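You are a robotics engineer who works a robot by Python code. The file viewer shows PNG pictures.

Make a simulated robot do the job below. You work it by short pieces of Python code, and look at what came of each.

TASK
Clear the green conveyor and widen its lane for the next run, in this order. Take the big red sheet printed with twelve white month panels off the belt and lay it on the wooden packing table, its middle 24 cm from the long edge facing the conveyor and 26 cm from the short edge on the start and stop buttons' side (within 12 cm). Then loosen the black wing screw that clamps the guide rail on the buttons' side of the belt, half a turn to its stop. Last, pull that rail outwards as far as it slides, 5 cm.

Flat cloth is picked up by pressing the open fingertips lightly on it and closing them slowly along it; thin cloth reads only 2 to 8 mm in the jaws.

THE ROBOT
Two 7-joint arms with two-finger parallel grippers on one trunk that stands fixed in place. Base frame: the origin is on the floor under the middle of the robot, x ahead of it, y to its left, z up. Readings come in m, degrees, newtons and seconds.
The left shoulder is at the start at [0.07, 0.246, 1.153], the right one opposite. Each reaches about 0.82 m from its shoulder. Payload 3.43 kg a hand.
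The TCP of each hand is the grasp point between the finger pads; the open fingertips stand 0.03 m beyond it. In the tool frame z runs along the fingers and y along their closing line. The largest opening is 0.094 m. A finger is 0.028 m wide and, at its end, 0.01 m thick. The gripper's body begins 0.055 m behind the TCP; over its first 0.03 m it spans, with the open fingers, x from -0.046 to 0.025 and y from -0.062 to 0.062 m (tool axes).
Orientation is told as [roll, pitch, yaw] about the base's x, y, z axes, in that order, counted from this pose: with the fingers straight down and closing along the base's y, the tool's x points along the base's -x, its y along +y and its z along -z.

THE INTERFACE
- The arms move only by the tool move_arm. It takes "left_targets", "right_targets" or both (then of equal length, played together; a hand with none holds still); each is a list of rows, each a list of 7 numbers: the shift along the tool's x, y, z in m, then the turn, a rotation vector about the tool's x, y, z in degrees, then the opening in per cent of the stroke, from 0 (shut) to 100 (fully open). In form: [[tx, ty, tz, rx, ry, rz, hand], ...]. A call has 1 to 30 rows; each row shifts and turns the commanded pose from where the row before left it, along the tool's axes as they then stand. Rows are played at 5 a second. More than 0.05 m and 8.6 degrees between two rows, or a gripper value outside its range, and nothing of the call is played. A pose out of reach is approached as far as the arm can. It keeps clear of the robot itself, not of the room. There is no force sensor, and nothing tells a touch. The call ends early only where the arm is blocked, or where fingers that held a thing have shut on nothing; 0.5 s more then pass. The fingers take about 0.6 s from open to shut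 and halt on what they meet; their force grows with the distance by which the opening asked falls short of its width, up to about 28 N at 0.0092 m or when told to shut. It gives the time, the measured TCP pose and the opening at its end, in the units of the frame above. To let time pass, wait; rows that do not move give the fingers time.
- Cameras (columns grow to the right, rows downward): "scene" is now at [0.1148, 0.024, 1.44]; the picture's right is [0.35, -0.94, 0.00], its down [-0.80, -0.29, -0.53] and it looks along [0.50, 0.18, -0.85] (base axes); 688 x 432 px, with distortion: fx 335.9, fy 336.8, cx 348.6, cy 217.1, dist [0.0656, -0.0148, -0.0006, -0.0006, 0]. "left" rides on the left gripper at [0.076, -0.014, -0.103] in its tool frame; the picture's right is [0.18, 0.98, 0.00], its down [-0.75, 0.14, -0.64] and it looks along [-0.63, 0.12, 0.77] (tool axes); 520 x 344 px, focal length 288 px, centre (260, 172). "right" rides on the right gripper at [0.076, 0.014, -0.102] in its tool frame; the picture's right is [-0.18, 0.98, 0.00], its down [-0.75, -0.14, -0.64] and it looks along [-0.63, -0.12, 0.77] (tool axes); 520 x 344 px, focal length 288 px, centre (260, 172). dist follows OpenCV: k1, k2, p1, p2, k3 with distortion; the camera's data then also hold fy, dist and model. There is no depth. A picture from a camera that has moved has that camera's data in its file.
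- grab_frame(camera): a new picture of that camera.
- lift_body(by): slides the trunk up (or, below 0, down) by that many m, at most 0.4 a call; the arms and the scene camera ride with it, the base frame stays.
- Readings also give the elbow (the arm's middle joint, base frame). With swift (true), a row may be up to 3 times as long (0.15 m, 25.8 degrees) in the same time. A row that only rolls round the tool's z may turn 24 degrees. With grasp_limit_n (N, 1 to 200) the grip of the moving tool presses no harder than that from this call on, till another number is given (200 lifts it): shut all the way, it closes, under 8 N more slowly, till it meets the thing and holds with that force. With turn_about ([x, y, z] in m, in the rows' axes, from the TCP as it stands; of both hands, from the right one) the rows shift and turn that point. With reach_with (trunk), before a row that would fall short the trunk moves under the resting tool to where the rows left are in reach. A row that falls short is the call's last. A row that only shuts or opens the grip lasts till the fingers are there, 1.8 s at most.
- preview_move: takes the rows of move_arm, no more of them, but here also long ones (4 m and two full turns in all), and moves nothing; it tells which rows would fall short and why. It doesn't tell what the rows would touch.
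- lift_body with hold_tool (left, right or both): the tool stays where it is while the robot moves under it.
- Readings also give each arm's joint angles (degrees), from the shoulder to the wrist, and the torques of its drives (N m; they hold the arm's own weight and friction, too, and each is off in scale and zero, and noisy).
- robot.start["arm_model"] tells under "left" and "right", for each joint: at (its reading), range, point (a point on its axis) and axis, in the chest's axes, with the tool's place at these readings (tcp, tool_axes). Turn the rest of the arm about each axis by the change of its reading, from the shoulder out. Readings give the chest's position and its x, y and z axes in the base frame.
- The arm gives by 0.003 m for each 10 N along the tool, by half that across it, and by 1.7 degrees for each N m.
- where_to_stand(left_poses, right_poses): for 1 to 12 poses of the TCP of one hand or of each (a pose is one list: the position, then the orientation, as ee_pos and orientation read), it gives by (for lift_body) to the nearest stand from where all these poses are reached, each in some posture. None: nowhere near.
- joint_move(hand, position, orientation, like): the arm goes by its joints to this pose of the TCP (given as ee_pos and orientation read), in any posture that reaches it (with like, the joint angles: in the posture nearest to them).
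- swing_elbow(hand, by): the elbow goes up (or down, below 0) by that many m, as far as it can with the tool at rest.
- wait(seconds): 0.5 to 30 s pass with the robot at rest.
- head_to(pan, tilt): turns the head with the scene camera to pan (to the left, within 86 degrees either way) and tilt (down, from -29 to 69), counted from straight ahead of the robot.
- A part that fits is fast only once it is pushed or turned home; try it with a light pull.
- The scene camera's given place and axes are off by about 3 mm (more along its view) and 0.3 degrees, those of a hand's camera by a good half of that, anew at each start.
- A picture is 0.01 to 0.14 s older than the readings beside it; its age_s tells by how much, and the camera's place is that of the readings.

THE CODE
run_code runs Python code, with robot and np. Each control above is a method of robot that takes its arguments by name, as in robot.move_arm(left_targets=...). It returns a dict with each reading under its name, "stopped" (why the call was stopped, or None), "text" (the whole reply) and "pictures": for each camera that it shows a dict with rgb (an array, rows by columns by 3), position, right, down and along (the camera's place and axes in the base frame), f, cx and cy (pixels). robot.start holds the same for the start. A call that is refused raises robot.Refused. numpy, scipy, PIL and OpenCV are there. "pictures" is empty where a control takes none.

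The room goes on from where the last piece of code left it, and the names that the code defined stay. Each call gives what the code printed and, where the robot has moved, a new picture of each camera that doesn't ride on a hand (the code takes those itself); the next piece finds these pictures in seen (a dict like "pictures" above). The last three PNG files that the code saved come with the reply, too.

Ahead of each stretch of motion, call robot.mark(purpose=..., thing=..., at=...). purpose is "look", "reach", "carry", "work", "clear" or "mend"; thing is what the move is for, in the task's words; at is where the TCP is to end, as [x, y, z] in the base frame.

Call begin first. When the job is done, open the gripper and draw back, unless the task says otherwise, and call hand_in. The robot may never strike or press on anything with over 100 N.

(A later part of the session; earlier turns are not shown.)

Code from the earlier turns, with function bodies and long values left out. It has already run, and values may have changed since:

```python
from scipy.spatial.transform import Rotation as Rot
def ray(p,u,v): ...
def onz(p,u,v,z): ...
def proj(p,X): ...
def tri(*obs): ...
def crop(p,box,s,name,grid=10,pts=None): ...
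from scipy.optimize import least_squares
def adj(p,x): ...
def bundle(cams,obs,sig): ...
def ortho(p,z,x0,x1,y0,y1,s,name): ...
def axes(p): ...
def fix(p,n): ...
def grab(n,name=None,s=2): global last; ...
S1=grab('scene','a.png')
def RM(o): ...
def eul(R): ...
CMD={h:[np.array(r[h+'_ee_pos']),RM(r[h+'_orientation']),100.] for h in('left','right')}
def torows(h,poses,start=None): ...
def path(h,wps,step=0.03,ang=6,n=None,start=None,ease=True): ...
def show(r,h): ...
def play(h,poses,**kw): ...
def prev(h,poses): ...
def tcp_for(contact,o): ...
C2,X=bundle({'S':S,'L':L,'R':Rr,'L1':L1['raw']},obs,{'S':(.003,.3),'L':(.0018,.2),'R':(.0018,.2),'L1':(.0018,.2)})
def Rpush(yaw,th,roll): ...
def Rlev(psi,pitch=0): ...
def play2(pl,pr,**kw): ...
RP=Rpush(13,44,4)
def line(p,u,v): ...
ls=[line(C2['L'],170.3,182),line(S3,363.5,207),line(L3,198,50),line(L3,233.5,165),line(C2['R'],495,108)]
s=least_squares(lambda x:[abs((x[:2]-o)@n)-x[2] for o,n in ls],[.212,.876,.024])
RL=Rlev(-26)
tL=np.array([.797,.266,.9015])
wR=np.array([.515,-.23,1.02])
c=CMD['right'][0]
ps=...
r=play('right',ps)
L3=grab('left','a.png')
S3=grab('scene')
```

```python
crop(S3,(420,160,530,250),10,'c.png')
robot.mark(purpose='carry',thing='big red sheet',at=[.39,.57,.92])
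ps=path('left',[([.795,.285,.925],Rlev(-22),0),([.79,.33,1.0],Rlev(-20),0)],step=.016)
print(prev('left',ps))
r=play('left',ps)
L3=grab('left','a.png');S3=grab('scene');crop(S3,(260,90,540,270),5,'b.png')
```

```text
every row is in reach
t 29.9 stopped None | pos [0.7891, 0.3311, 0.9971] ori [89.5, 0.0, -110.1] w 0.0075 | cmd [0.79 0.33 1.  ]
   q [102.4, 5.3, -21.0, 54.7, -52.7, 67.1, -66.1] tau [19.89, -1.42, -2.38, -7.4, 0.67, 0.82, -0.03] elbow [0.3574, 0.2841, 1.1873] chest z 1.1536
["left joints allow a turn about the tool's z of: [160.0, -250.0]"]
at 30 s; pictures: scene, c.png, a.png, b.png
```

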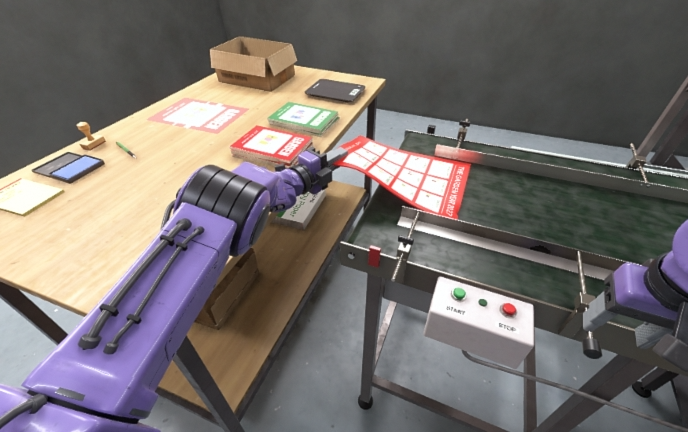

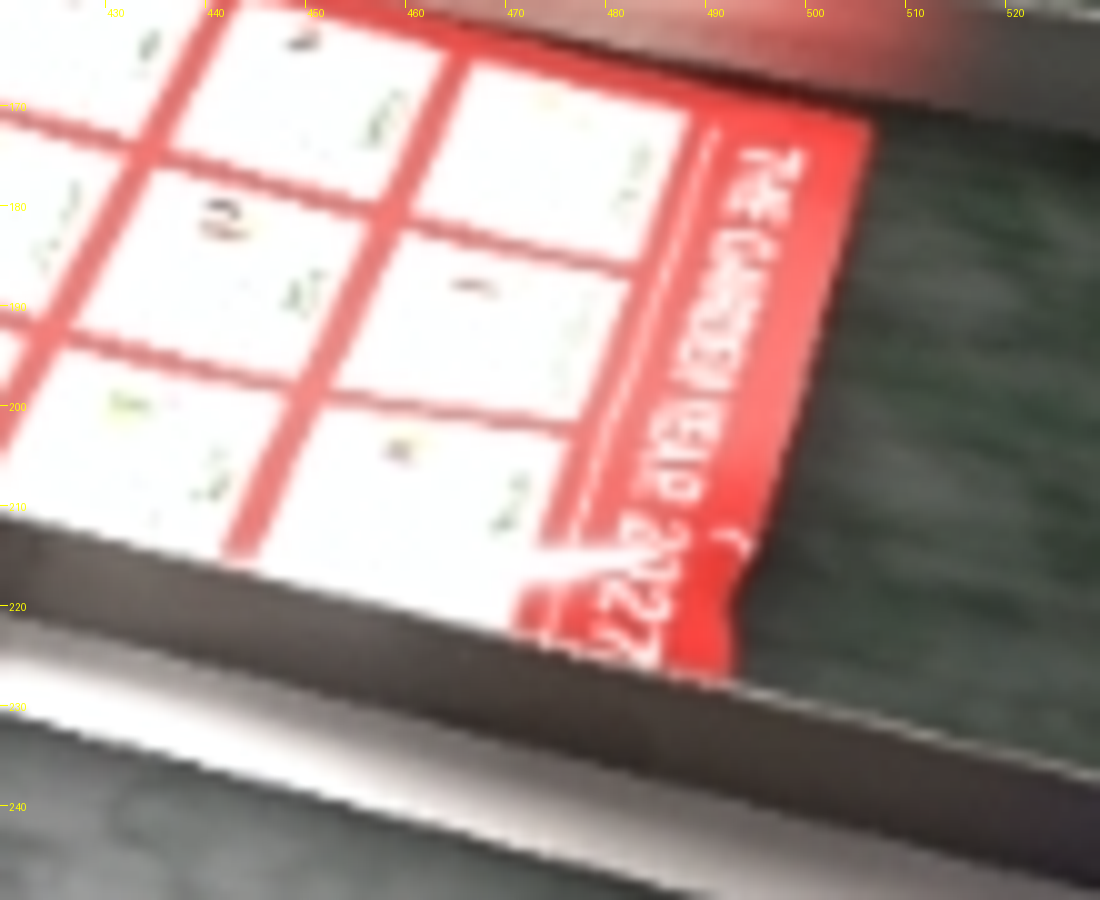

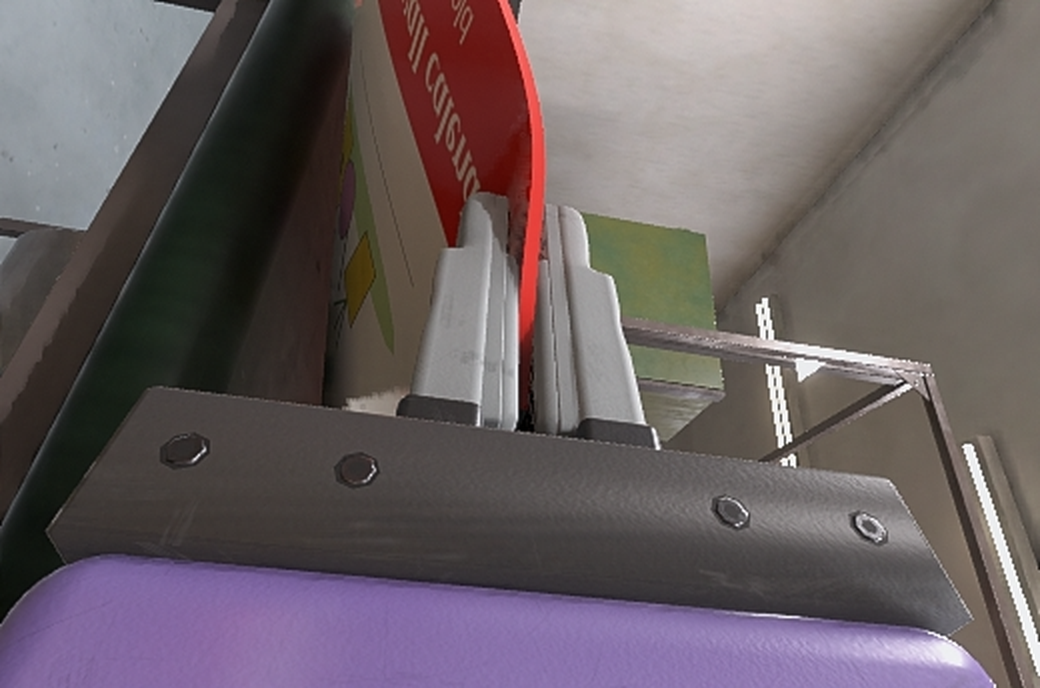

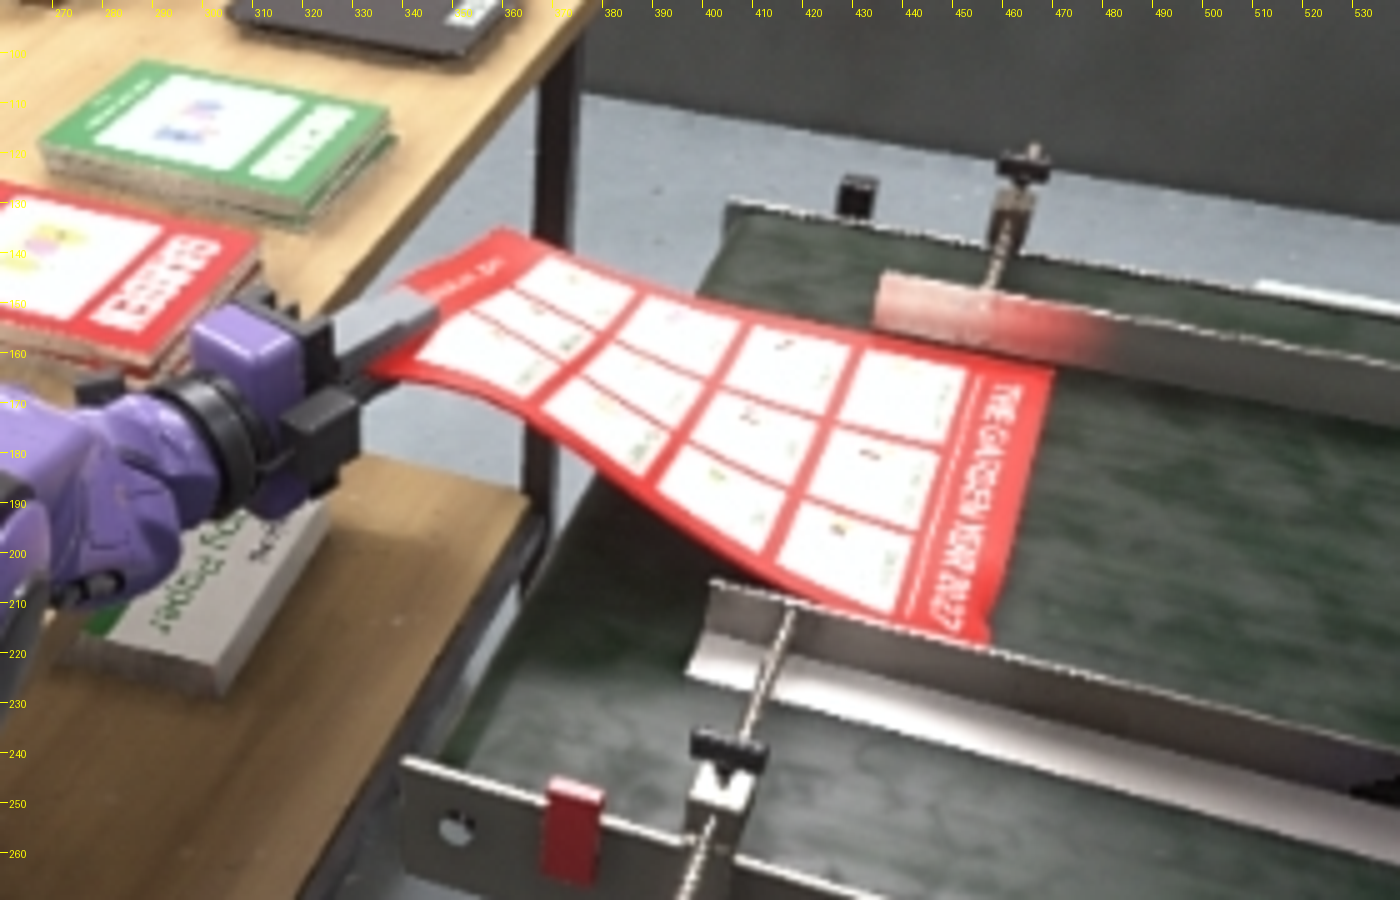

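```python
ps=path('left',[([.785,.355,1.15],Rlev(-15),0),([.755,.385,1.32],Rlev(-2),0)],step=.025)
print(prev('left',ps))
r=play('left',ps)
L3=grab('left','a.png');S3=grab('scene');crop(S3,(230,0,510,250),4,'b.png')
```

```text
every row is in reach
t 33.6 stopped None | pos [0.7561, 0.383, 1.3159] ori [89.8, 0.3, -92.1] w 0.0075 | cmd [0.755 0.385 1.32 ]
   q [143.2, -2.0, -28.1, 71.8, -57.8, 36.8, -36.5] tau [17.25, -4.61, -3.36, -8.66, 0.68, 0.7, -0.01] elbow [0.2647, 0.2488, 1.372] chest z 1.1534
["left joints allow a turn about the tool's z of: [160.0, -360.0]"]
at 35 s; pictures: scene, a.png, b.png
```

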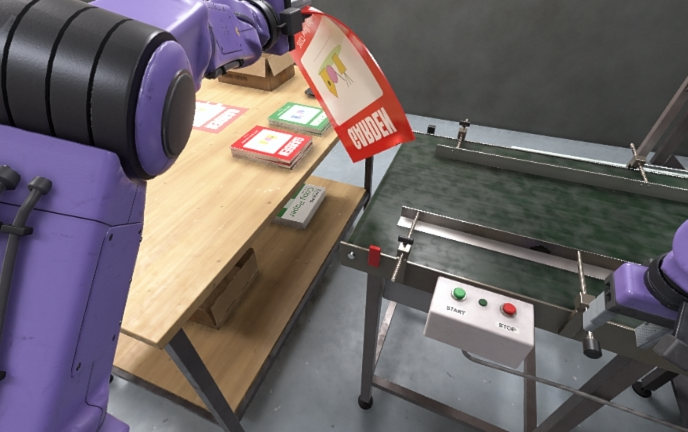

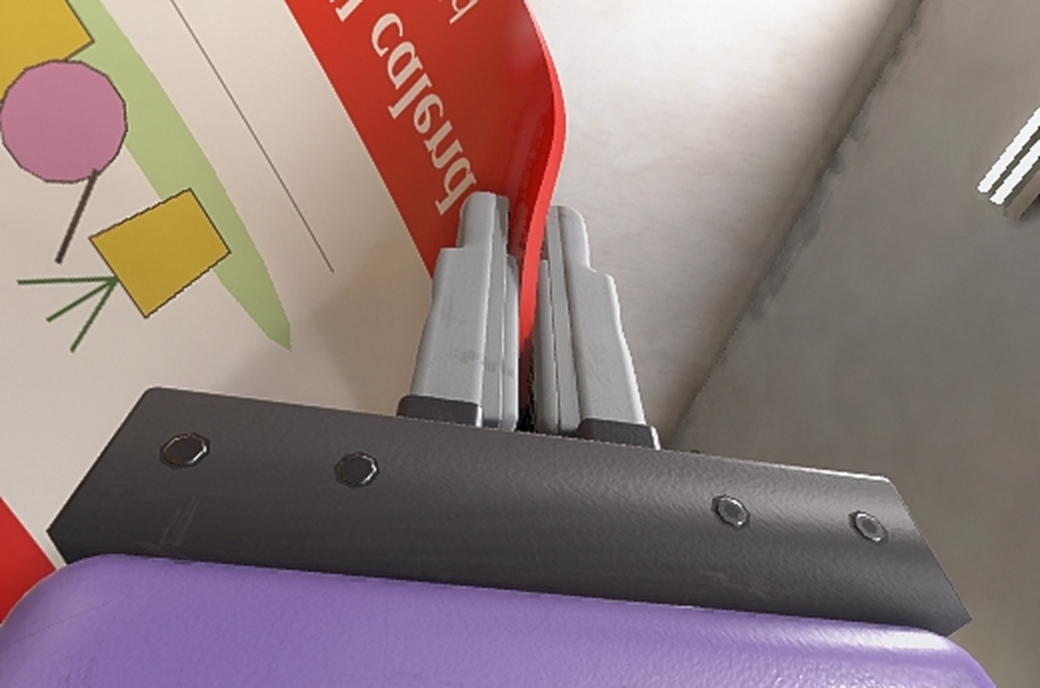

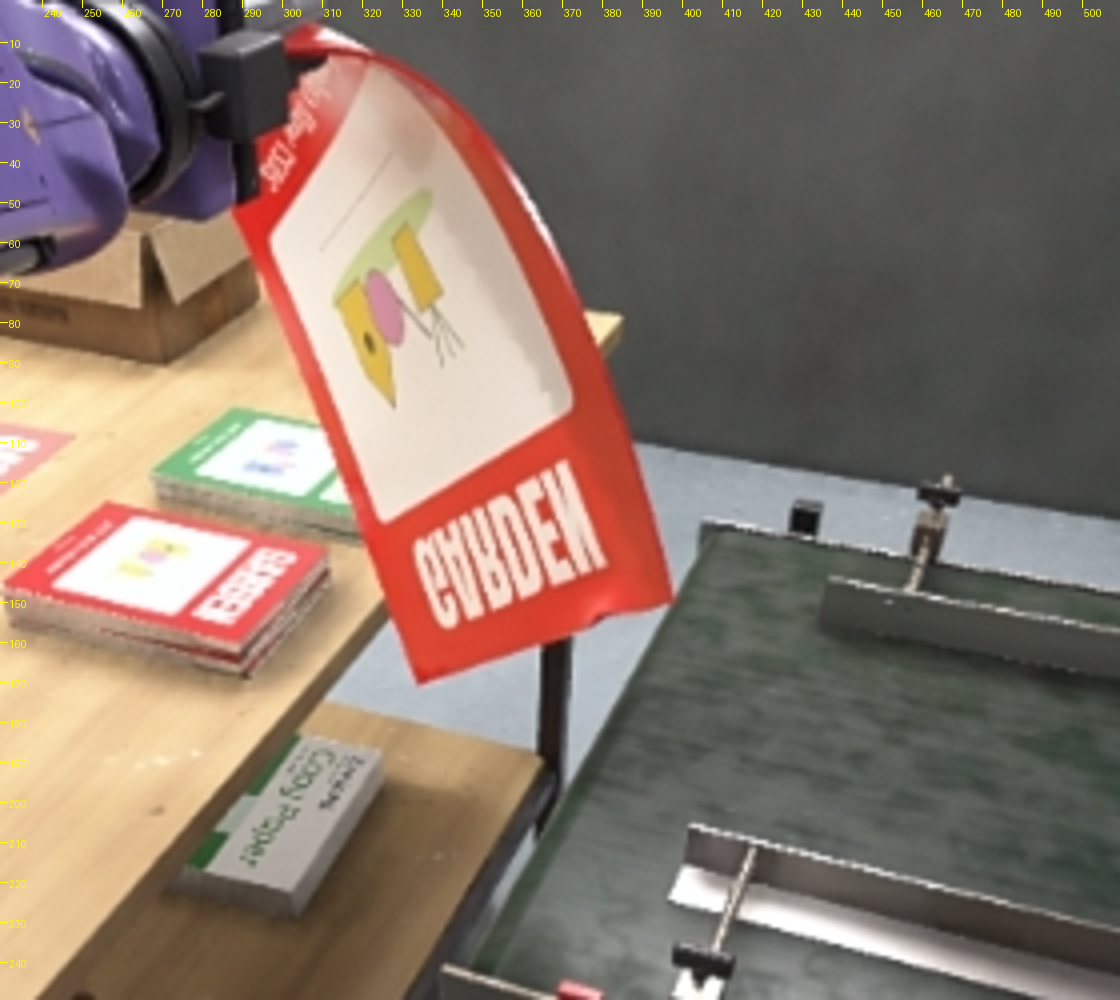

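```python
T=np.array(r['left_ee_pos'])
rays=[ray(S3,*uv) for uv in((288,51),(333.5,170),(397.5,150))]
def f(t):
    A,B,Cc=[o+d*k for (o,d),k in zip(rays,t)];n=np.linalg.norm
    return [(n(A-B)-.351)/.003,(n(B-Cc)-.295)/.004,(n(A-Cc)-.455)/.008,(n(A-T)-.25)/.015,(n(Cc-T)-.32)/.015,(n(B-T)-.40)/.02]
for t0 in([1,1,.8],[.9,.9,.9],[1,.8,.8]):
    s=least_squares(f,t0);print(s.cost,[o+d*k for (o,d),k in zip(rays,s.x)])
```

```text
19.467192818367476 [array([0.987 , 0.5503, 1.1648]), array([0.8582, 0.3673, 0.9085]), array([0.742 , 0.1636, 1.0849])]
19.46719284739046 [array([0.987 , 0.5503, 1.1648]), array([0.8582, 0.3673, 0.9085]), array([0.742 , 0.1636, 1.0849])]
19.467192810966832 [array([0.987 , 0.5503, 1.1648]), array([0.8582, 0.3673, 0.9085]), array([0.742 , 0.1636, 1.0849])]
at 35 s; pictures: none, as the robot has not moved
```

```python
for n,a,b in(('pink',(32,60),(325.7,76.3)),('green',(145,175),(337,46.5)),('line',(166,135),(328,36)),('y1',(95,94),(327,57.5)),('y2',(115,125),(332,55)),('y3',(72.5,158),(340,73)),('y4',(45,119),(334,77))):
    print(n,tri((L3,*a),(S3,*b)))
for (o,d) in rays: print([o+d*k for k in(.7,.8,.9,1.0,1.1)])
print(s.fun)
R5=grab('right','a.png')
```

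```text
pink (array([0.8377, 0.3693, 1.1739]), [0.0006, 0.0006])
green (array([0.7972, 0.3218, 1.2509]), [0.0005, 0.0005])
line (array([0.8109, 0.3471, 1.2628]), [0.0012, 0.0012])
y1 (array([0.8265, 0.3592, 1.2161]), [0.0022, 0.0022])
y2 (array([0.8185, 0.343 , 1.227 ]), [0.0004, 0.0004])
y3 (array([0.8059, 0.3196, 1.1994]), [0.0007, 0.0007])
y4 (array([0.818 , 0.3398, 1.1832]), [0.0005, 0.0005])
[array([0.703 , 0.3781, 1.2623]), array([0.7851, 0.4278, 1.2341]), array([0.8671, 0.4776, 1.206 ]), array([0.9492, 0.5273, 1.1778]), array([1.0312, 0.5771, 1.1497])]
[array([0.6528, 0.2722, 1.0636]), array([0.7277, 0.3069, 1.0071]), array([0.8025, 0.3415, 0.9506]), array([0.8774, 0.3761, 0.894 ]), array([0.9523, 0.4108, 0.8375])]
[array([0.7161, 0.158 , 1.1007]), array([0.8   , 0.1763, 1.0495]), array([0.8839, 0.1946, 0.9983]), array([0.9678, 0.2129, 0.9471]), array([1.0517, 0.2312, 0.8958])]
[-3.5747 -0.4049  1.21    4.8471 -0.0745  1.0139]
at 39 s; pictures: a.png
```

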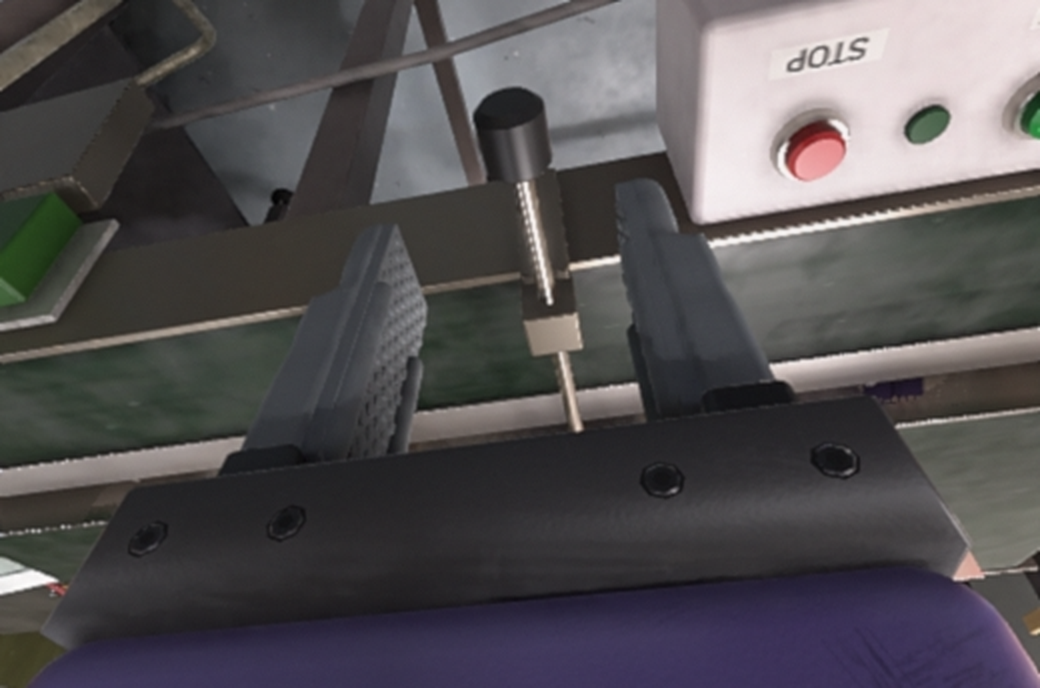

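```python
psi=67;dv=np.array([np.cos(np.radians(40)),np.sin(np.radians(40)),0])
tTD=np.array([.655,.755,1.30]);tF=np.array([.376,.58,.919])
pc=path('left',[([.67,.53,1.35],Rlev(30),0),(tTD,Rlev(psi),0)],step=.022,ang=4)
def laypath(start):
    def w(fr,z,p): q=tTD+(tF-tTD)*fr;q[2]=z;return(q,Rlev(psi,p),0)
    return path('left',[w(.06,1.265,0),w(.38,1.18,7),w(.68,1.08,15),w(.91,.98,23),w(1,.919,27)],step=.022,start=start)
pd=laypath(pc[-1])
pw=path('left',[(tF-.075*np.array([np.cos(np.radians(psi)),np.sin(np.radians(psi)),0]),Rlev(psi,27),20)],start=pd[-1])
print(len(pc),len(pd));print(prev('left',pc));print(prev('left',pc[2::3]+[pc[-1]]+pd[1::2]+pw))
```

```text
22 27
every row is in reach
every row is in reach
at 42 s; pictures: scene
```

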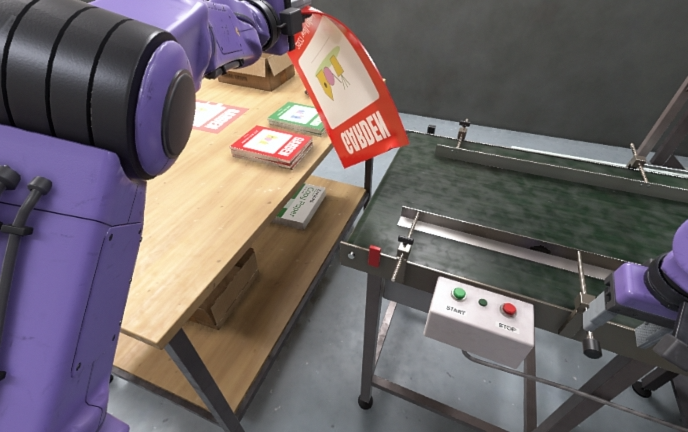

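```python
tTD=np.array([.655,.755,1.315])
pc=path('left',[([.67,.53,1.36],Rlev(30),0),(tTD,Rlev(psi),0)],step=.022,ang=4)
robot.mark(purpose='carry',thing='big red sheet',at=tF.tolist())
r=play('left',pc)
L4=grab('left','a.png');S4=grab('scene','b.png')
```

```text
t 46.7 stopped None | pos [0.655, 0.7485, 1.3157] ori [89.8, 0.2, -23.9] w 0.0075 | cmd [0.655 0.755 1.315]
   q [110.0, 26.6, -70.7, 10.0, 0.4, -36.7, -16.0] tau [17.01, -5.76, -3.02, -4.55, -0.63, 0.21, -0.01] elbow [0.3036, 0.3992, 1.2256] chest z 1.1522
['left hand out of reach, approached as far as the arm can: row 22 (row 22: the arm is stretched; short by 0.006 m and 1.0 degrees)', "left joints allow a turn about the tool's z of: [160.0, -190.0]"]
at 47 s; pictures: scene, a.png, b.png
```

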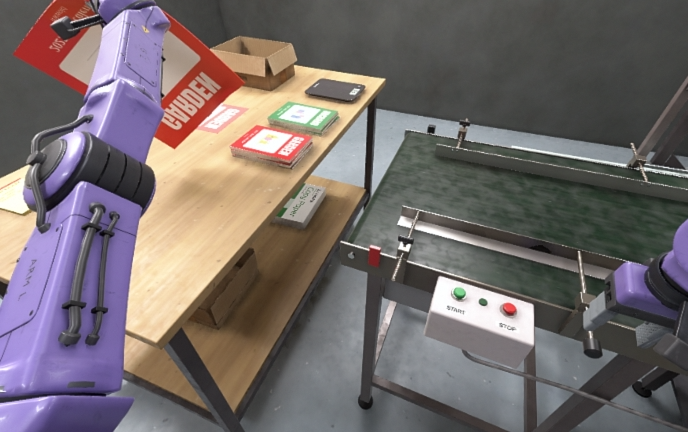

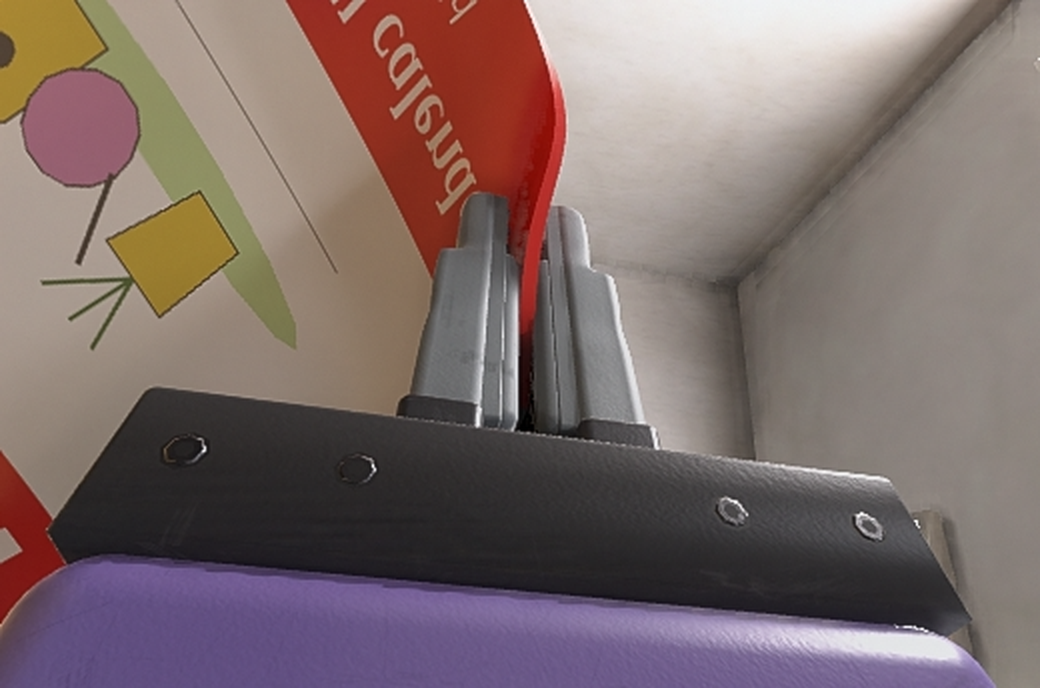

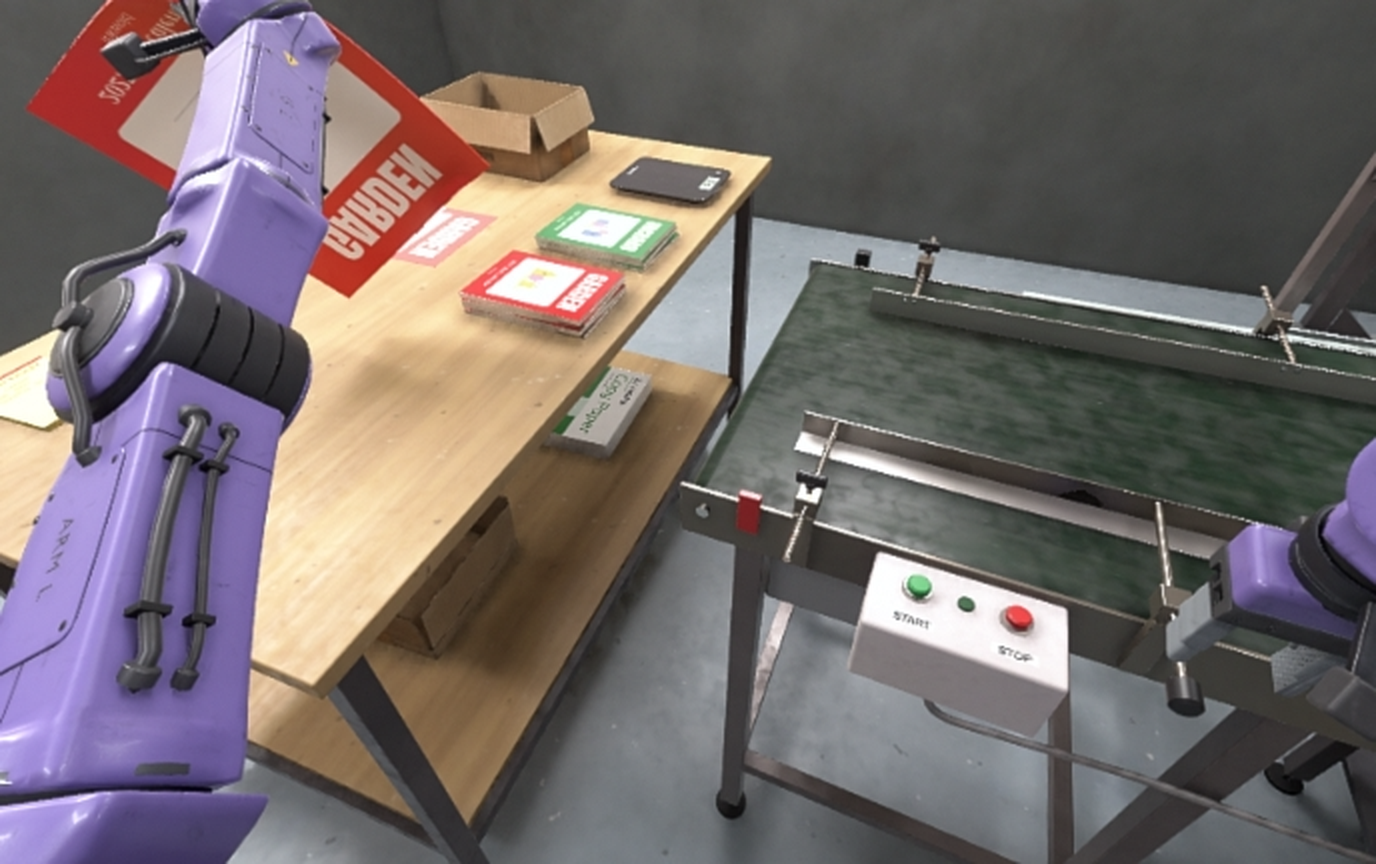

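```python
T=np.array(r['left_ee_pos'])
rays=[ray(S4,*uv) for uv in((13.5,53),(174.3,148),(244,83))]
s=least_squares(f,[1.1,1.1,1.05]);ABC=[o+d*k for (o,d),k in zip(rays,s.x)];print(s.cost,ABC)
CMD['left']=[T,RM(r['left_orientation']),0];tTD=T.copy()
def w(fr,z,p): q=tTD+(tF-tTD)*fr;q[2]=z;return(q,Rlev(psi,p),0)
pd=path('left',[w(.02,1.288,0),w(.14,1.255,1),w(.40,1.185,6),w(.69,1.085,14),w(.91,.98,22),w(1,.925,27)],step=.022)
for p in pd: print(p[0])
print(prev('left',pd))
```

```text
0.062176859596252756 [array([0.5908, 0.9685, 1.2089]), array([0.7514, 0.8264, 0.9312]), array([0.8656, 0.6218, 1.1103])]
[0.6538 0.7477 1.304 ]
[0.6508 0.7459 1.292 ]
[0.6456 0.7428 1.281 ]
[0.6355 0.7367 1.2709]
[0.6225 0.7289 1.2608]
[0.6102 0.7214 1.2494]
[0.5975 0.7138 1.2375]
[0.5841 0.7057 1.2251]
[0.5703 0.6973 1.2121]
[0.5563 0.6889 1.1984]
[0.5424 0.6805 1.184 ]
[0.5287 0.6722 1.1687]
[0.5149 0.6639 1.1529]
[0.5014 0.6557 1.1367]
[0.4881 0.6477 1.1201]
[0.4754 0.64   1.1032]
[0.4633 0.6327 1.0862]
[0.4519 0.6259 1.0691]
[0.4411 0.6193 1.052 ]
[0.431  0.6132 1.0349]
[0.4215 0.6075 1.0183]
[0.4127 0.6021 1.0022]
[0.4046 0.5973 0.9868]
[0.3973 0.5929 0.9724]
[0.3908 0.5889 0.9588]
[0.3851 0.5855 0.9462]
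[0.3802 0.5825 0.9349]
[0.376 0.58  0.925]
every row is in reach
at 47 s; pictures: scene
```

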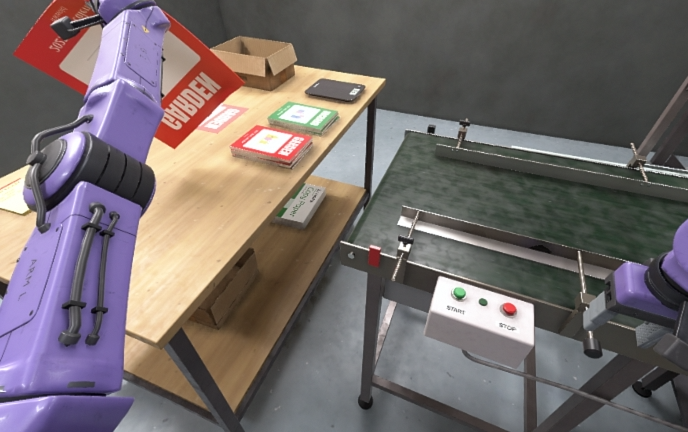

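```python
tTD=np.array([.627,.767,1.266])
pd=path('left',[w(0,1.266,0),w(.30,1.19,6),w(.64,1.09,14),w(.88,.995,21)],step=.022)
print(len(pd),prev('left',pd))
robot.mark(purpose='carry',thing='big red sheet',at=tF.tolist())
r=play('left',pd)
L4=grab('left','a.png');S4=grab('scene','b.png')
```

```text
24 every row is in reach
t 53.8 stopped None | pos [0.4066, 0.6025, 0.9964] ori [69.1, 0.0, -22.9] w 0.0075 | cmd [0.4061 0.6024 0.995 ]
   q [130.9, -6.9, -40.6, 125.1, 22.5, 41.9, -80.0] tau [10.94, -4.24, -5.34, -3.56, 0.19, 0.78, 0.01] elbow [0.3045, 0.2327, 1.327] chest z 1.1542
["left joints allow a turn about the tool's z of: [60.0, -320.0]"]
at 54 s; pictures: scene, a.png, b.png
```

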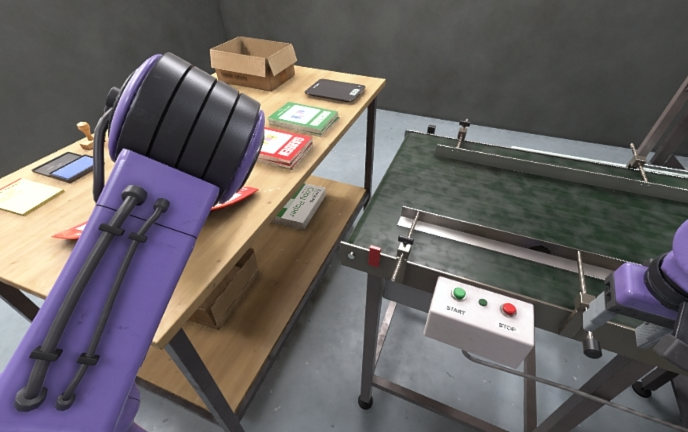

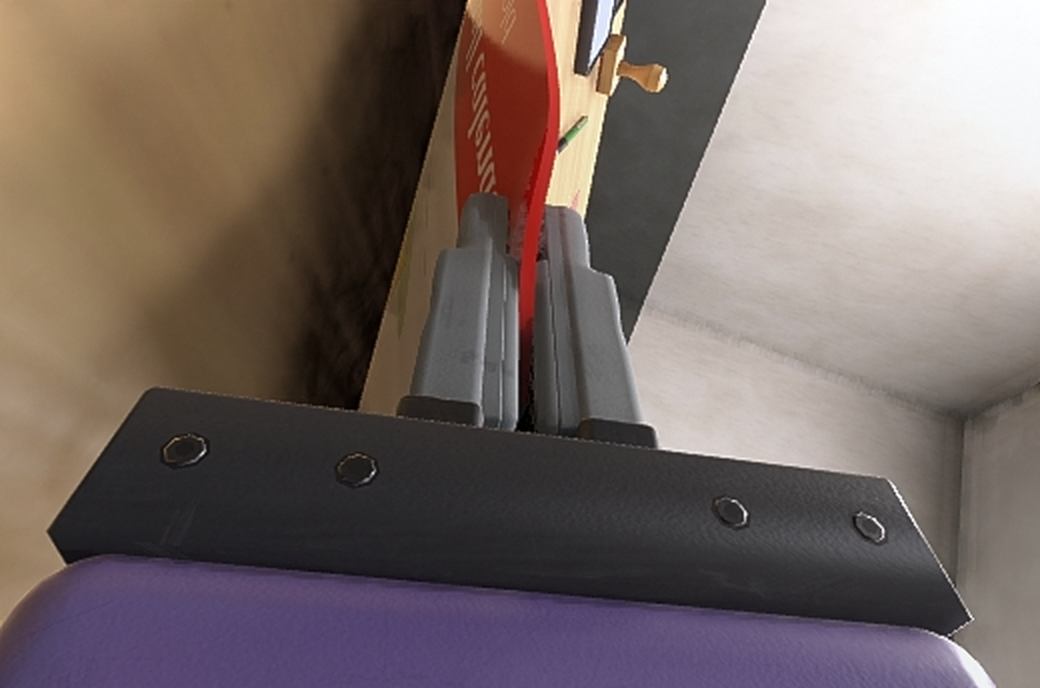

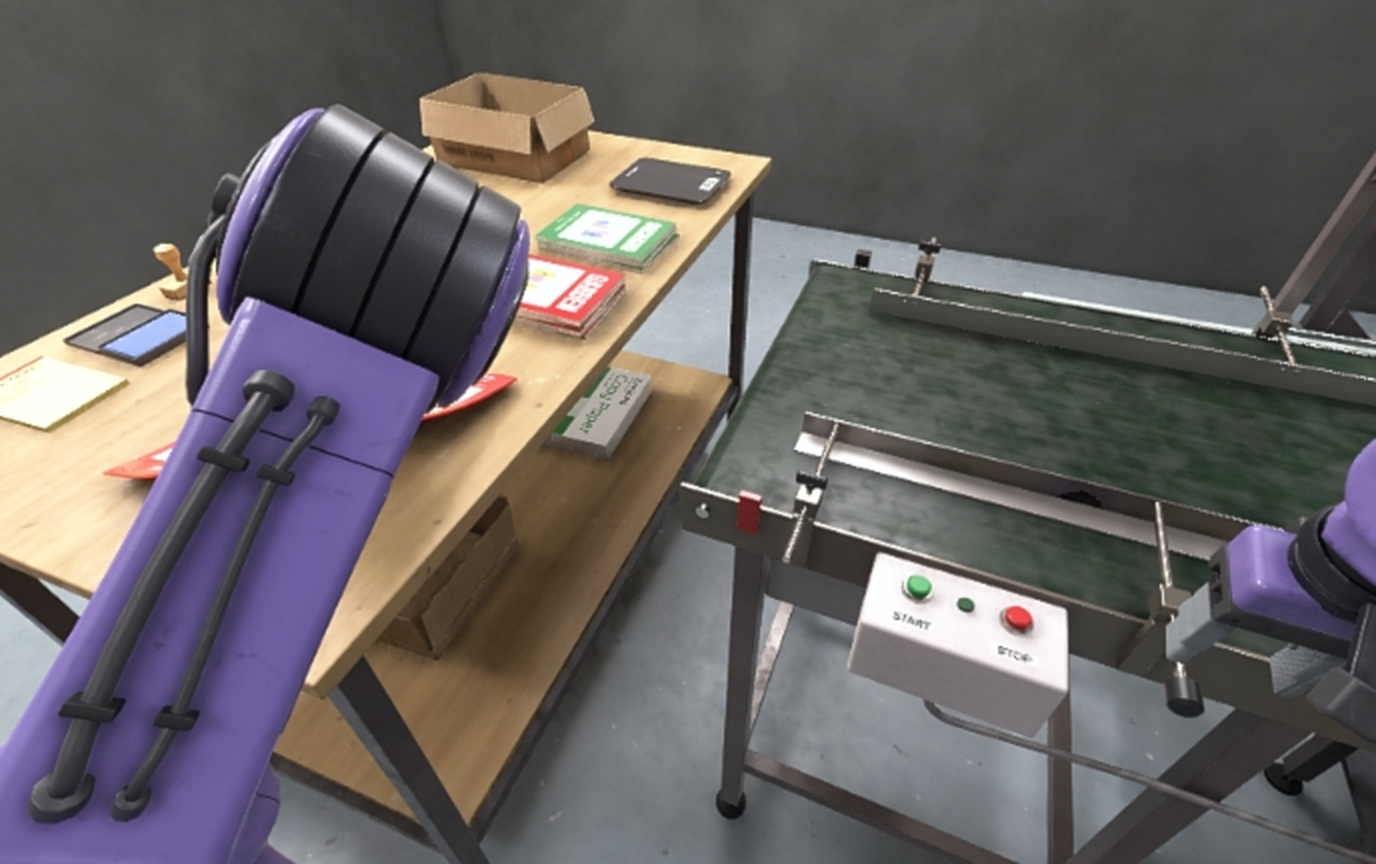

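```python
print('pen',tri((L4,292.5,59.5),(fix(S1['raw'],'scene'),117,142.7)),'A',onz(S4,52,237,.89),'C',onz(S4,258,188,.885))
tF=np.array([.377,.581,.923])
pd=path('left',[([.387,.588,.955],Rlev(psi,25),0),(tF,Rlev(psi,27),0)],step=.014)
print(prev('left',pd))
r=play('left',pd)
L4=grab('left','a.png');S4=grab('scene','b.png')
```

```text
pen (array([0.7625, 1.0855, 0.8846]), [0.0016, 0.0016]) A [0.3941 0.8588 0.89  ] C [0.7298 0.5406 0.885 ]
every row is in reach
t 55.6 stopped None | pos [0.3795, 0.5813, 0.9235] ori [63.4, -0.1, -23.0] w 0.0075 | cmd [0.377 0.581 0.923]
   q [124.6, -1.5, -35.3, 127.0, 18.0, 49.0, -76.7] tau [10.41, -4.07, -4.75, -1.45, 0.24, 0.68, 0.02] elbow [0.3204, 0.2555, 1.2967] chest z 1.1546
["left joints allow a turn about the tool's z of: [70.0, -320.0]"]
at 56 s; pictures: scene, a.png, b.png
```

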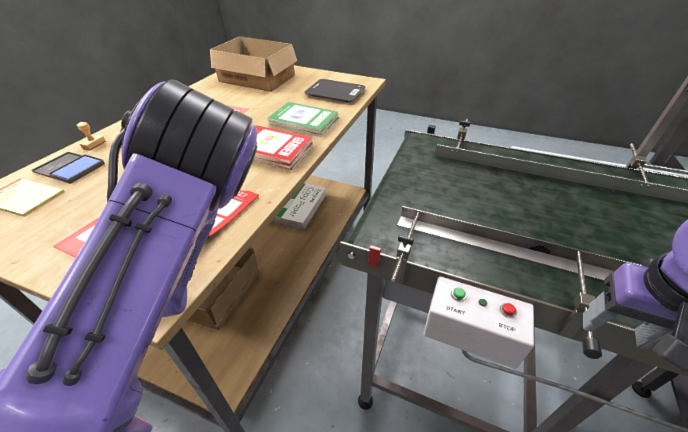

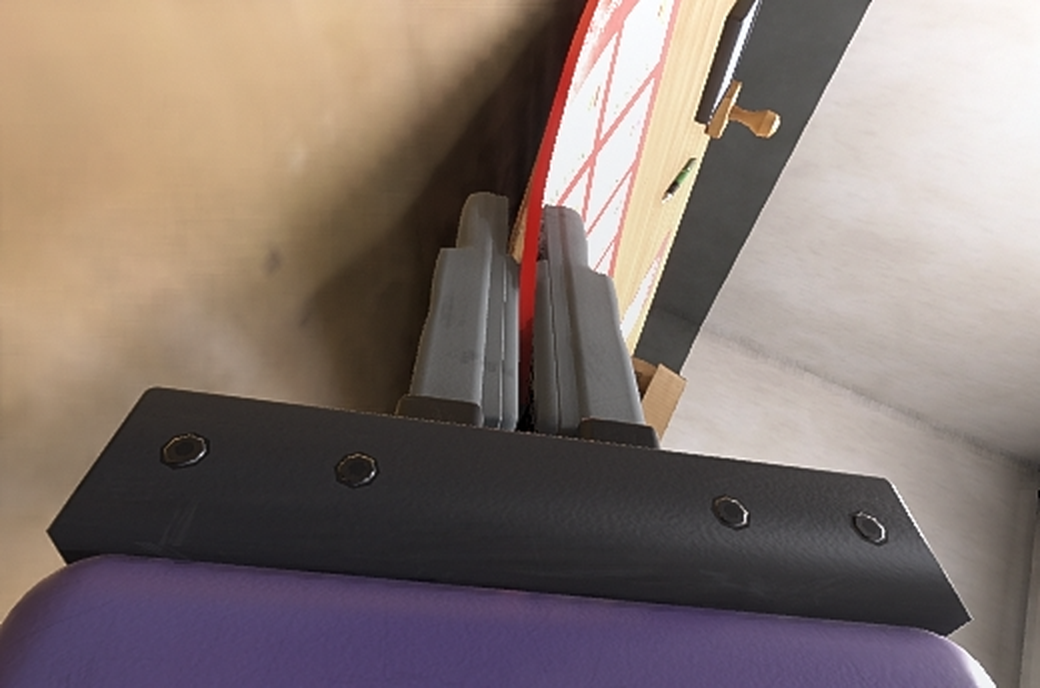

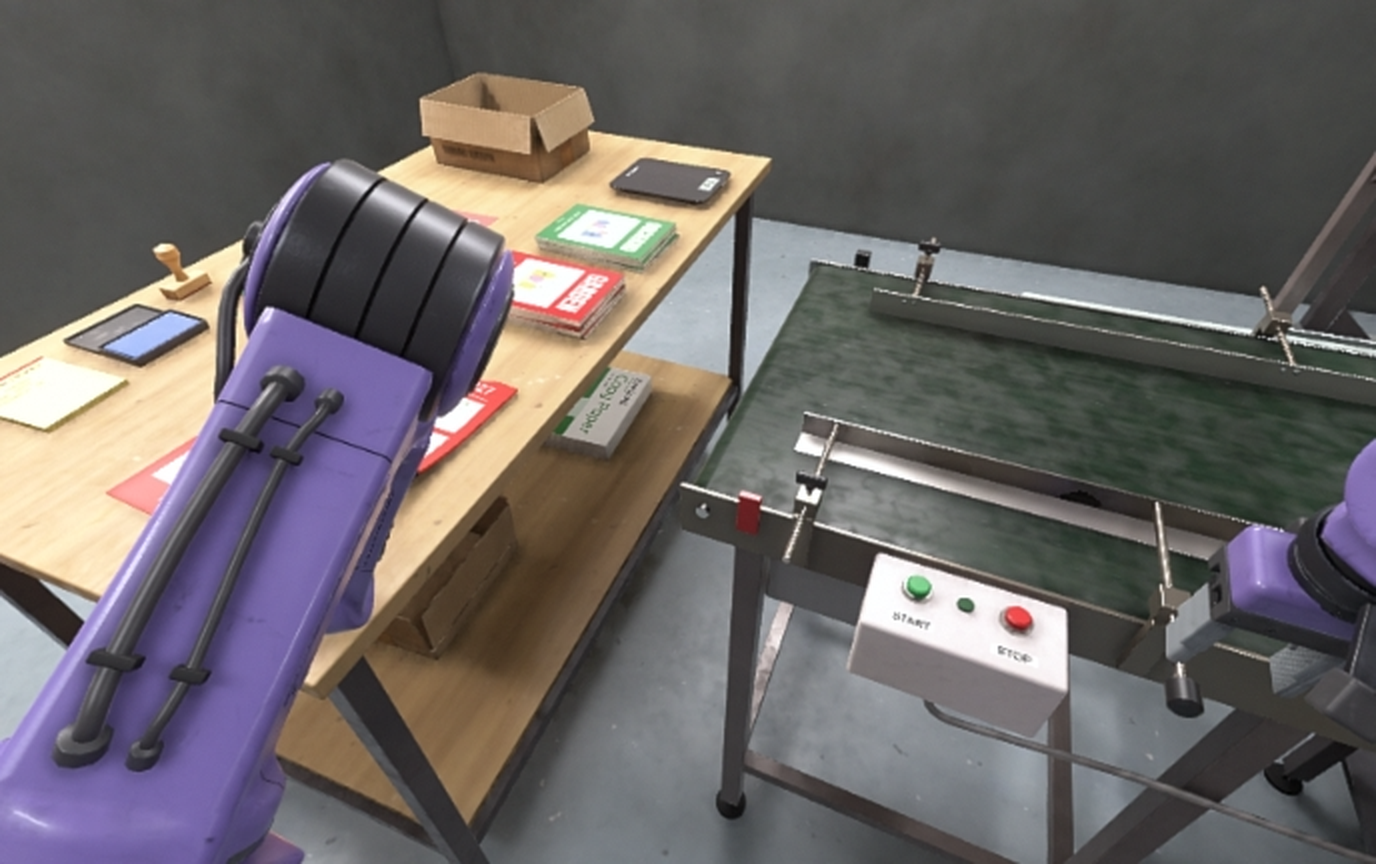

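```python
hv=np.array([np.cos(np.radians(psi)),np.sin(np.radians(psi)),0]);RF=Rlev(psi,27)
tW=tF-.08*hv+[0,0,-.002]
robot.mark(purpose='clear',thing='big red sheet',at=tW.tolist())
ps=[(tF,RF,22)];ps+=path('left',[(tW,RF,24)],start=ps[0],step=.014)
print(prev('left',ps))
r=play('left',ps)
L4=grab('left','a.png')
tS=np.array([.614,.099,.978])
pn=path('left',[([.37,.46,1.01],Rlev(55,42),30),([.53,.22,1.08],[8,0,-78],38),(tS+[0,0,.055],[0,0,-90],40)],step=.035)
print(len(pn),prev('left',pn))
print(prev('left',pn[1::2]+[(tS,RM([0,0,y]),40) for y in range(-90,101,19)]))
```

```text
every row is in reach
t 58.0 stopped None | pos [0.3462, 0.5087, 0.9215] ori [63.4, -0.1, -23.0] w 0.0235 | cmd [0.3457 0.5074 0.921 ]
   q [126.9, -11.6, -26.1, 139.0, 26.3, 54.5, -76.1] tau [10.38, -3.03, -3.98, -0.13, 0.3, 0.6, -0.07] elbow [0.3131, 0.2, 1.3049] chest z 1.1546
["left joints allow a turn about the tool's z of: [20.0, -330.0]"]
20 left hand would fall short: row 3, 4, 5, 10, 11, 12, 13, 14, 15, 16, 17, 18, 19, 20 (row 3: joint 4 at its end (1 is at the shoulder); short by 0.026 m and 4.0 degrees; another posture of the arm reaches the last pose; with reach_with the robot looks for a place from which the rows are in reach)
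left hand would fall short: row 2, 3, 4, 5, 6, 7, 8, 9, 10, 11, 12, 13, 14, 15, 16 (row 2: joint 4 at its end (1 is at the shoulder); short by 0.051 m and 10.0 degrees; another posture of the arm reaches the last pose; with reach_with the robot looks for a place from which the rows are in reach)
at 58 s; pictures: scene, a.png
```

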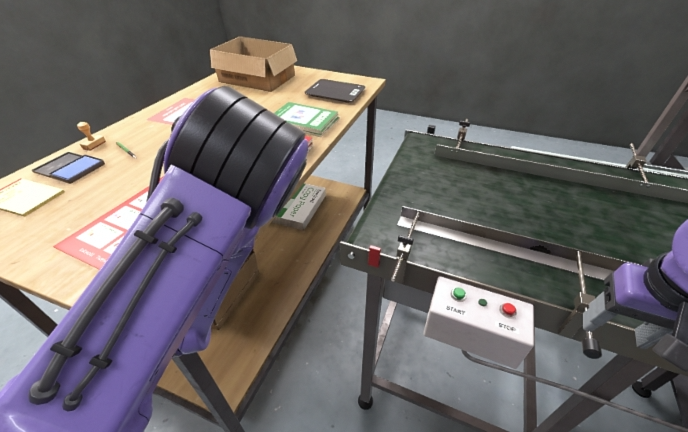

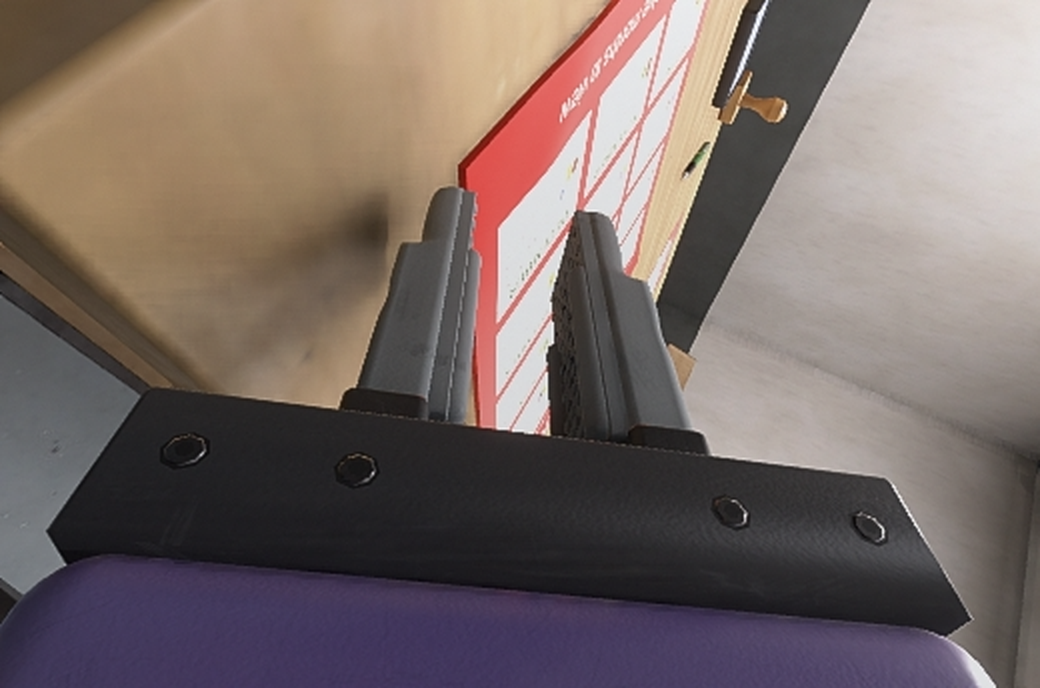

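```python
AM=robot.start['arm_model']
def fk(h,q,cz=1.154):
    m=AM[h];p=np.array(m['tcp']);R=np.array(m['tool_axes']).T;e=np.array(m['point'][3])
    for i in range(6,-1,-1):
        a=np.array(m['axis'][i]);Q=Rot.from_rotvec(a/np.linalg.norm(a)*np.radians(q[i]-m['at'][i])).as_matrix();o=np.array(m['point'][i])
        p=o+Q@(p-o);R=Q@R
        if i<3:e=o+Q@(e-o)
    return p+[0,0,cz],Rot.from_matrix(R).as_matrix(),e+[0,0,cz]
def ik(h,p,R,q0):
    def g(q):
        a,B,e=fk(h,q);return np.r_[(a-p)*1000,np.degrees(Rot.from_matrix(B.T@R).as_rotvec())*5,(q-q0)*.02]
    rg=np.array(AM[h]['range']);return least_squares(g,q0,bounds=(rg[:,0]+4,rg[:,1]-4)).x
q0=np.array(r['left_joint angles']);print(fk('left',q0)[0])
tS1=tS+[0,0,.055];RS=RM([0,0,-90])
q1=ik('left',tS1,RS,np.array([120.,-17,-12,50,15,-70,-60]));print(q1)
def jpath(n):
    out=[]
    for u in np.arange(1,n+1)/n:
        u=.55*u+.45*(3*u*u-2*u**3);p,R,e=fk('left',q0+(q1-q0)*u);out.append((p,R,24+16*u))
    return out
for p in jpath(10): print(p[0],eul(p[1]))
for lift in(.06,.1):
    pj=jpath(20);pj=[(p+[0,0,lift*np.sin(np.pi*((i+1)/20)**.7)],R,g) for i,(p,R,g) in enumerate(pj)];pj[-1]=(tS1,RS,40)
    print(lift,prev('left',pj))
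```

```text
[0.3462 0.5081 0.9217]
[131.2683 -14.8958   4.7316  61.1401  29.9273 -81.539  -54.6737]
[0.3847 0.4877 0.8996] [ 56.7688  -0.8566 -26.4176]
[0.4328 0.4539 0.8775] [ 48.4739  -1.8843 -31.1536]
[0.4838 0.4059 0.8621] [ 39.3094  -2.9324 -37.1615]
[0.5307 0.3472 0.8588] [ 30.1275  -3.8459 -44.3313]
[0.5682 0.2842 0.8699] [ 21.6813  -4.4569 -52.445 ]
[0.5937 0.2246 0.8944] [ 14.5122  -4.5913 -61.1252]
[0.608  0.1746 0.9284] [  8.8691  -4.1179 -69.8347]
[0.614  0.1375 0.9666] [  4.7173  -3.034  -77.9423]
[0.6151 0.113  1.0031] [  1.8436  -1.5342 -84.8333]
[0.614 0.099 1.033] [  0.0002   0.0001 -90.0001]
0.06 every row is in reach
0.1 left hand would fall short: row 9, 10, 11, 12, 13, 14, 15, 16, 17, 18, 19, 20 (row 9: joint 7 at its end (1 is at the shoulder); short by 0.025 m and 4.0 degrees; another posture of the arm reaches the last pose; with reach_with the robot looks for a place from which the rows are in reach)
at 58 s; pictures: scene
```

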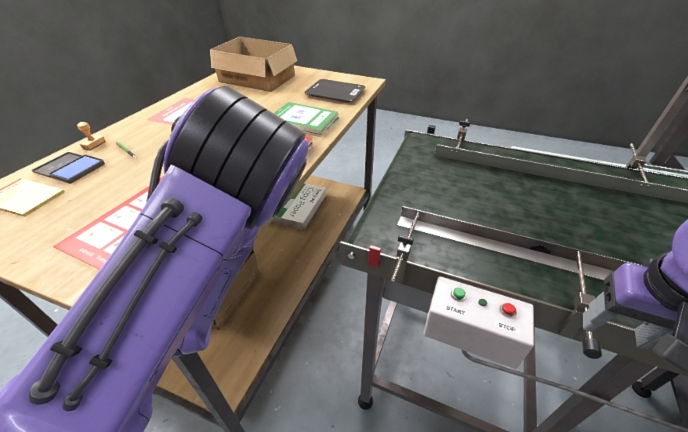

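```python
def jpath(n,q1,b,pw=.8):
    out=[]
    for u in np.arange(1,n+1)/n:
        u=.55*u+.45*(3*u*u-2*u**3);q=q0+(q1-q0)*u;q[0]+=b*np.sin(np.pi*u**pw)
        p,R,e=fk('left',q);out.append((p,R,24+16*u))
    out[-1]=(tS1,RS,40);return out
for seed in([120.,-17,-12,50,15,-70,-60],[130.,-19,-8,60,15,-80,-55],[130.,-8,20,60,45,-80,-55]):
  qq=ik('left',tS1,RS,np.array(seed));print(qq)
  for b in(14,17,20):
    pj=jpath(19,qq,b)
    print(b,[round(p[0][2],3) for p in pj[::2]],prev('left',pj+[(tS,RM([0,0,y]),40) for y in range(-90,101,19)])[:170])
```

```text
[131.2683 -14.8958   4.7316  61.1401  29.9273 -81.539  -54.6737]
14 [np.float64(0.925), np.float64(0.933), np.float64(0.95), np.float64(0.972), np.float64(0.991), np.float64(1.004), np.float64(1.012), np.float64(1.019), np.float64(1.026), np.float64(1.033)] every row is in reach
17 [np.float64(0.929), np.float64(0.944), np.float64(0.969), np.float64(0.997), np.float64(1.02), np.float64(1.03), np.float64(1.032), np.float64(1.031), np.float64(1.031), np.float64(1.033)] every row is in reach
20 [np.float64(0.932), np.float64(0.954), np.float64(0.988), np.float64(1.024), np.float64(1.048), np.float64(1.057), np.float64(1.052), np.float64(1.043), np.float64(1.036), np.float64(1.033)] every row is in reach
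[131.1941 -14.1206   5.918   61.1404  28.3702 -81.4525 -53.9805]
14 [np.float64(0.925), np.float64(0.932), np.float64(0.948), np.float64(0.97), np.float64(0.989), np.float64(1.003), np.float64(1.011), np.float64(1.018), np.float64(1.025), np.float64(1.033)] every row is in reach
17 [np.float64(0.928), np.float64(0.943), np.float64(0.967), np.float64(0.996), np.float64(1.018), np.float64(1.029), np.float64(1.031), np.float64(1.03), np.float64(1.03), np.float64(1.033)] every row is in reach
20 [np.float64(0.932), np.float64(0.954), np.float64(0.987), np.float64(1.022), np.float64(1.046), np.float64(1.055), np.float64(1.051), np.float64(1.042), np.float64(1.036), np.float64(1.033)] every row is in reach
[131.2689 -14.8988   4.727   61.1404  29.9339 -81.5398 -54.6764]
14 [np.float64(0.925), np.float64(0.933), np.float64(0.95), np.float64(0.972), np.float64(0.991), np.float64(1.004), np.float64(1.012), np.float64(1.019), np.float64(1.026), np.float64(1.033)] every row is in reach
17 [np.float64(0.929), np.float64(0.944), np.float64(0.969), np.float64(0.997), np.float64(1.02), np.float64(1.03), np.float64(1.032), np.float64(1.031), np.float64(1.031), np.float64(1.033)] every row is in reach
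20 [np.float64(0.932), np.float64(0.955), np.float64(0.988), np.float64(1.024), np.float64(1.048), np.float64(1.057), np.float64(1.052), np.float64(1.043), np.float64(1.036), np.float64(1.033)] every row is in reach
at 58 s; pictures: scene
```

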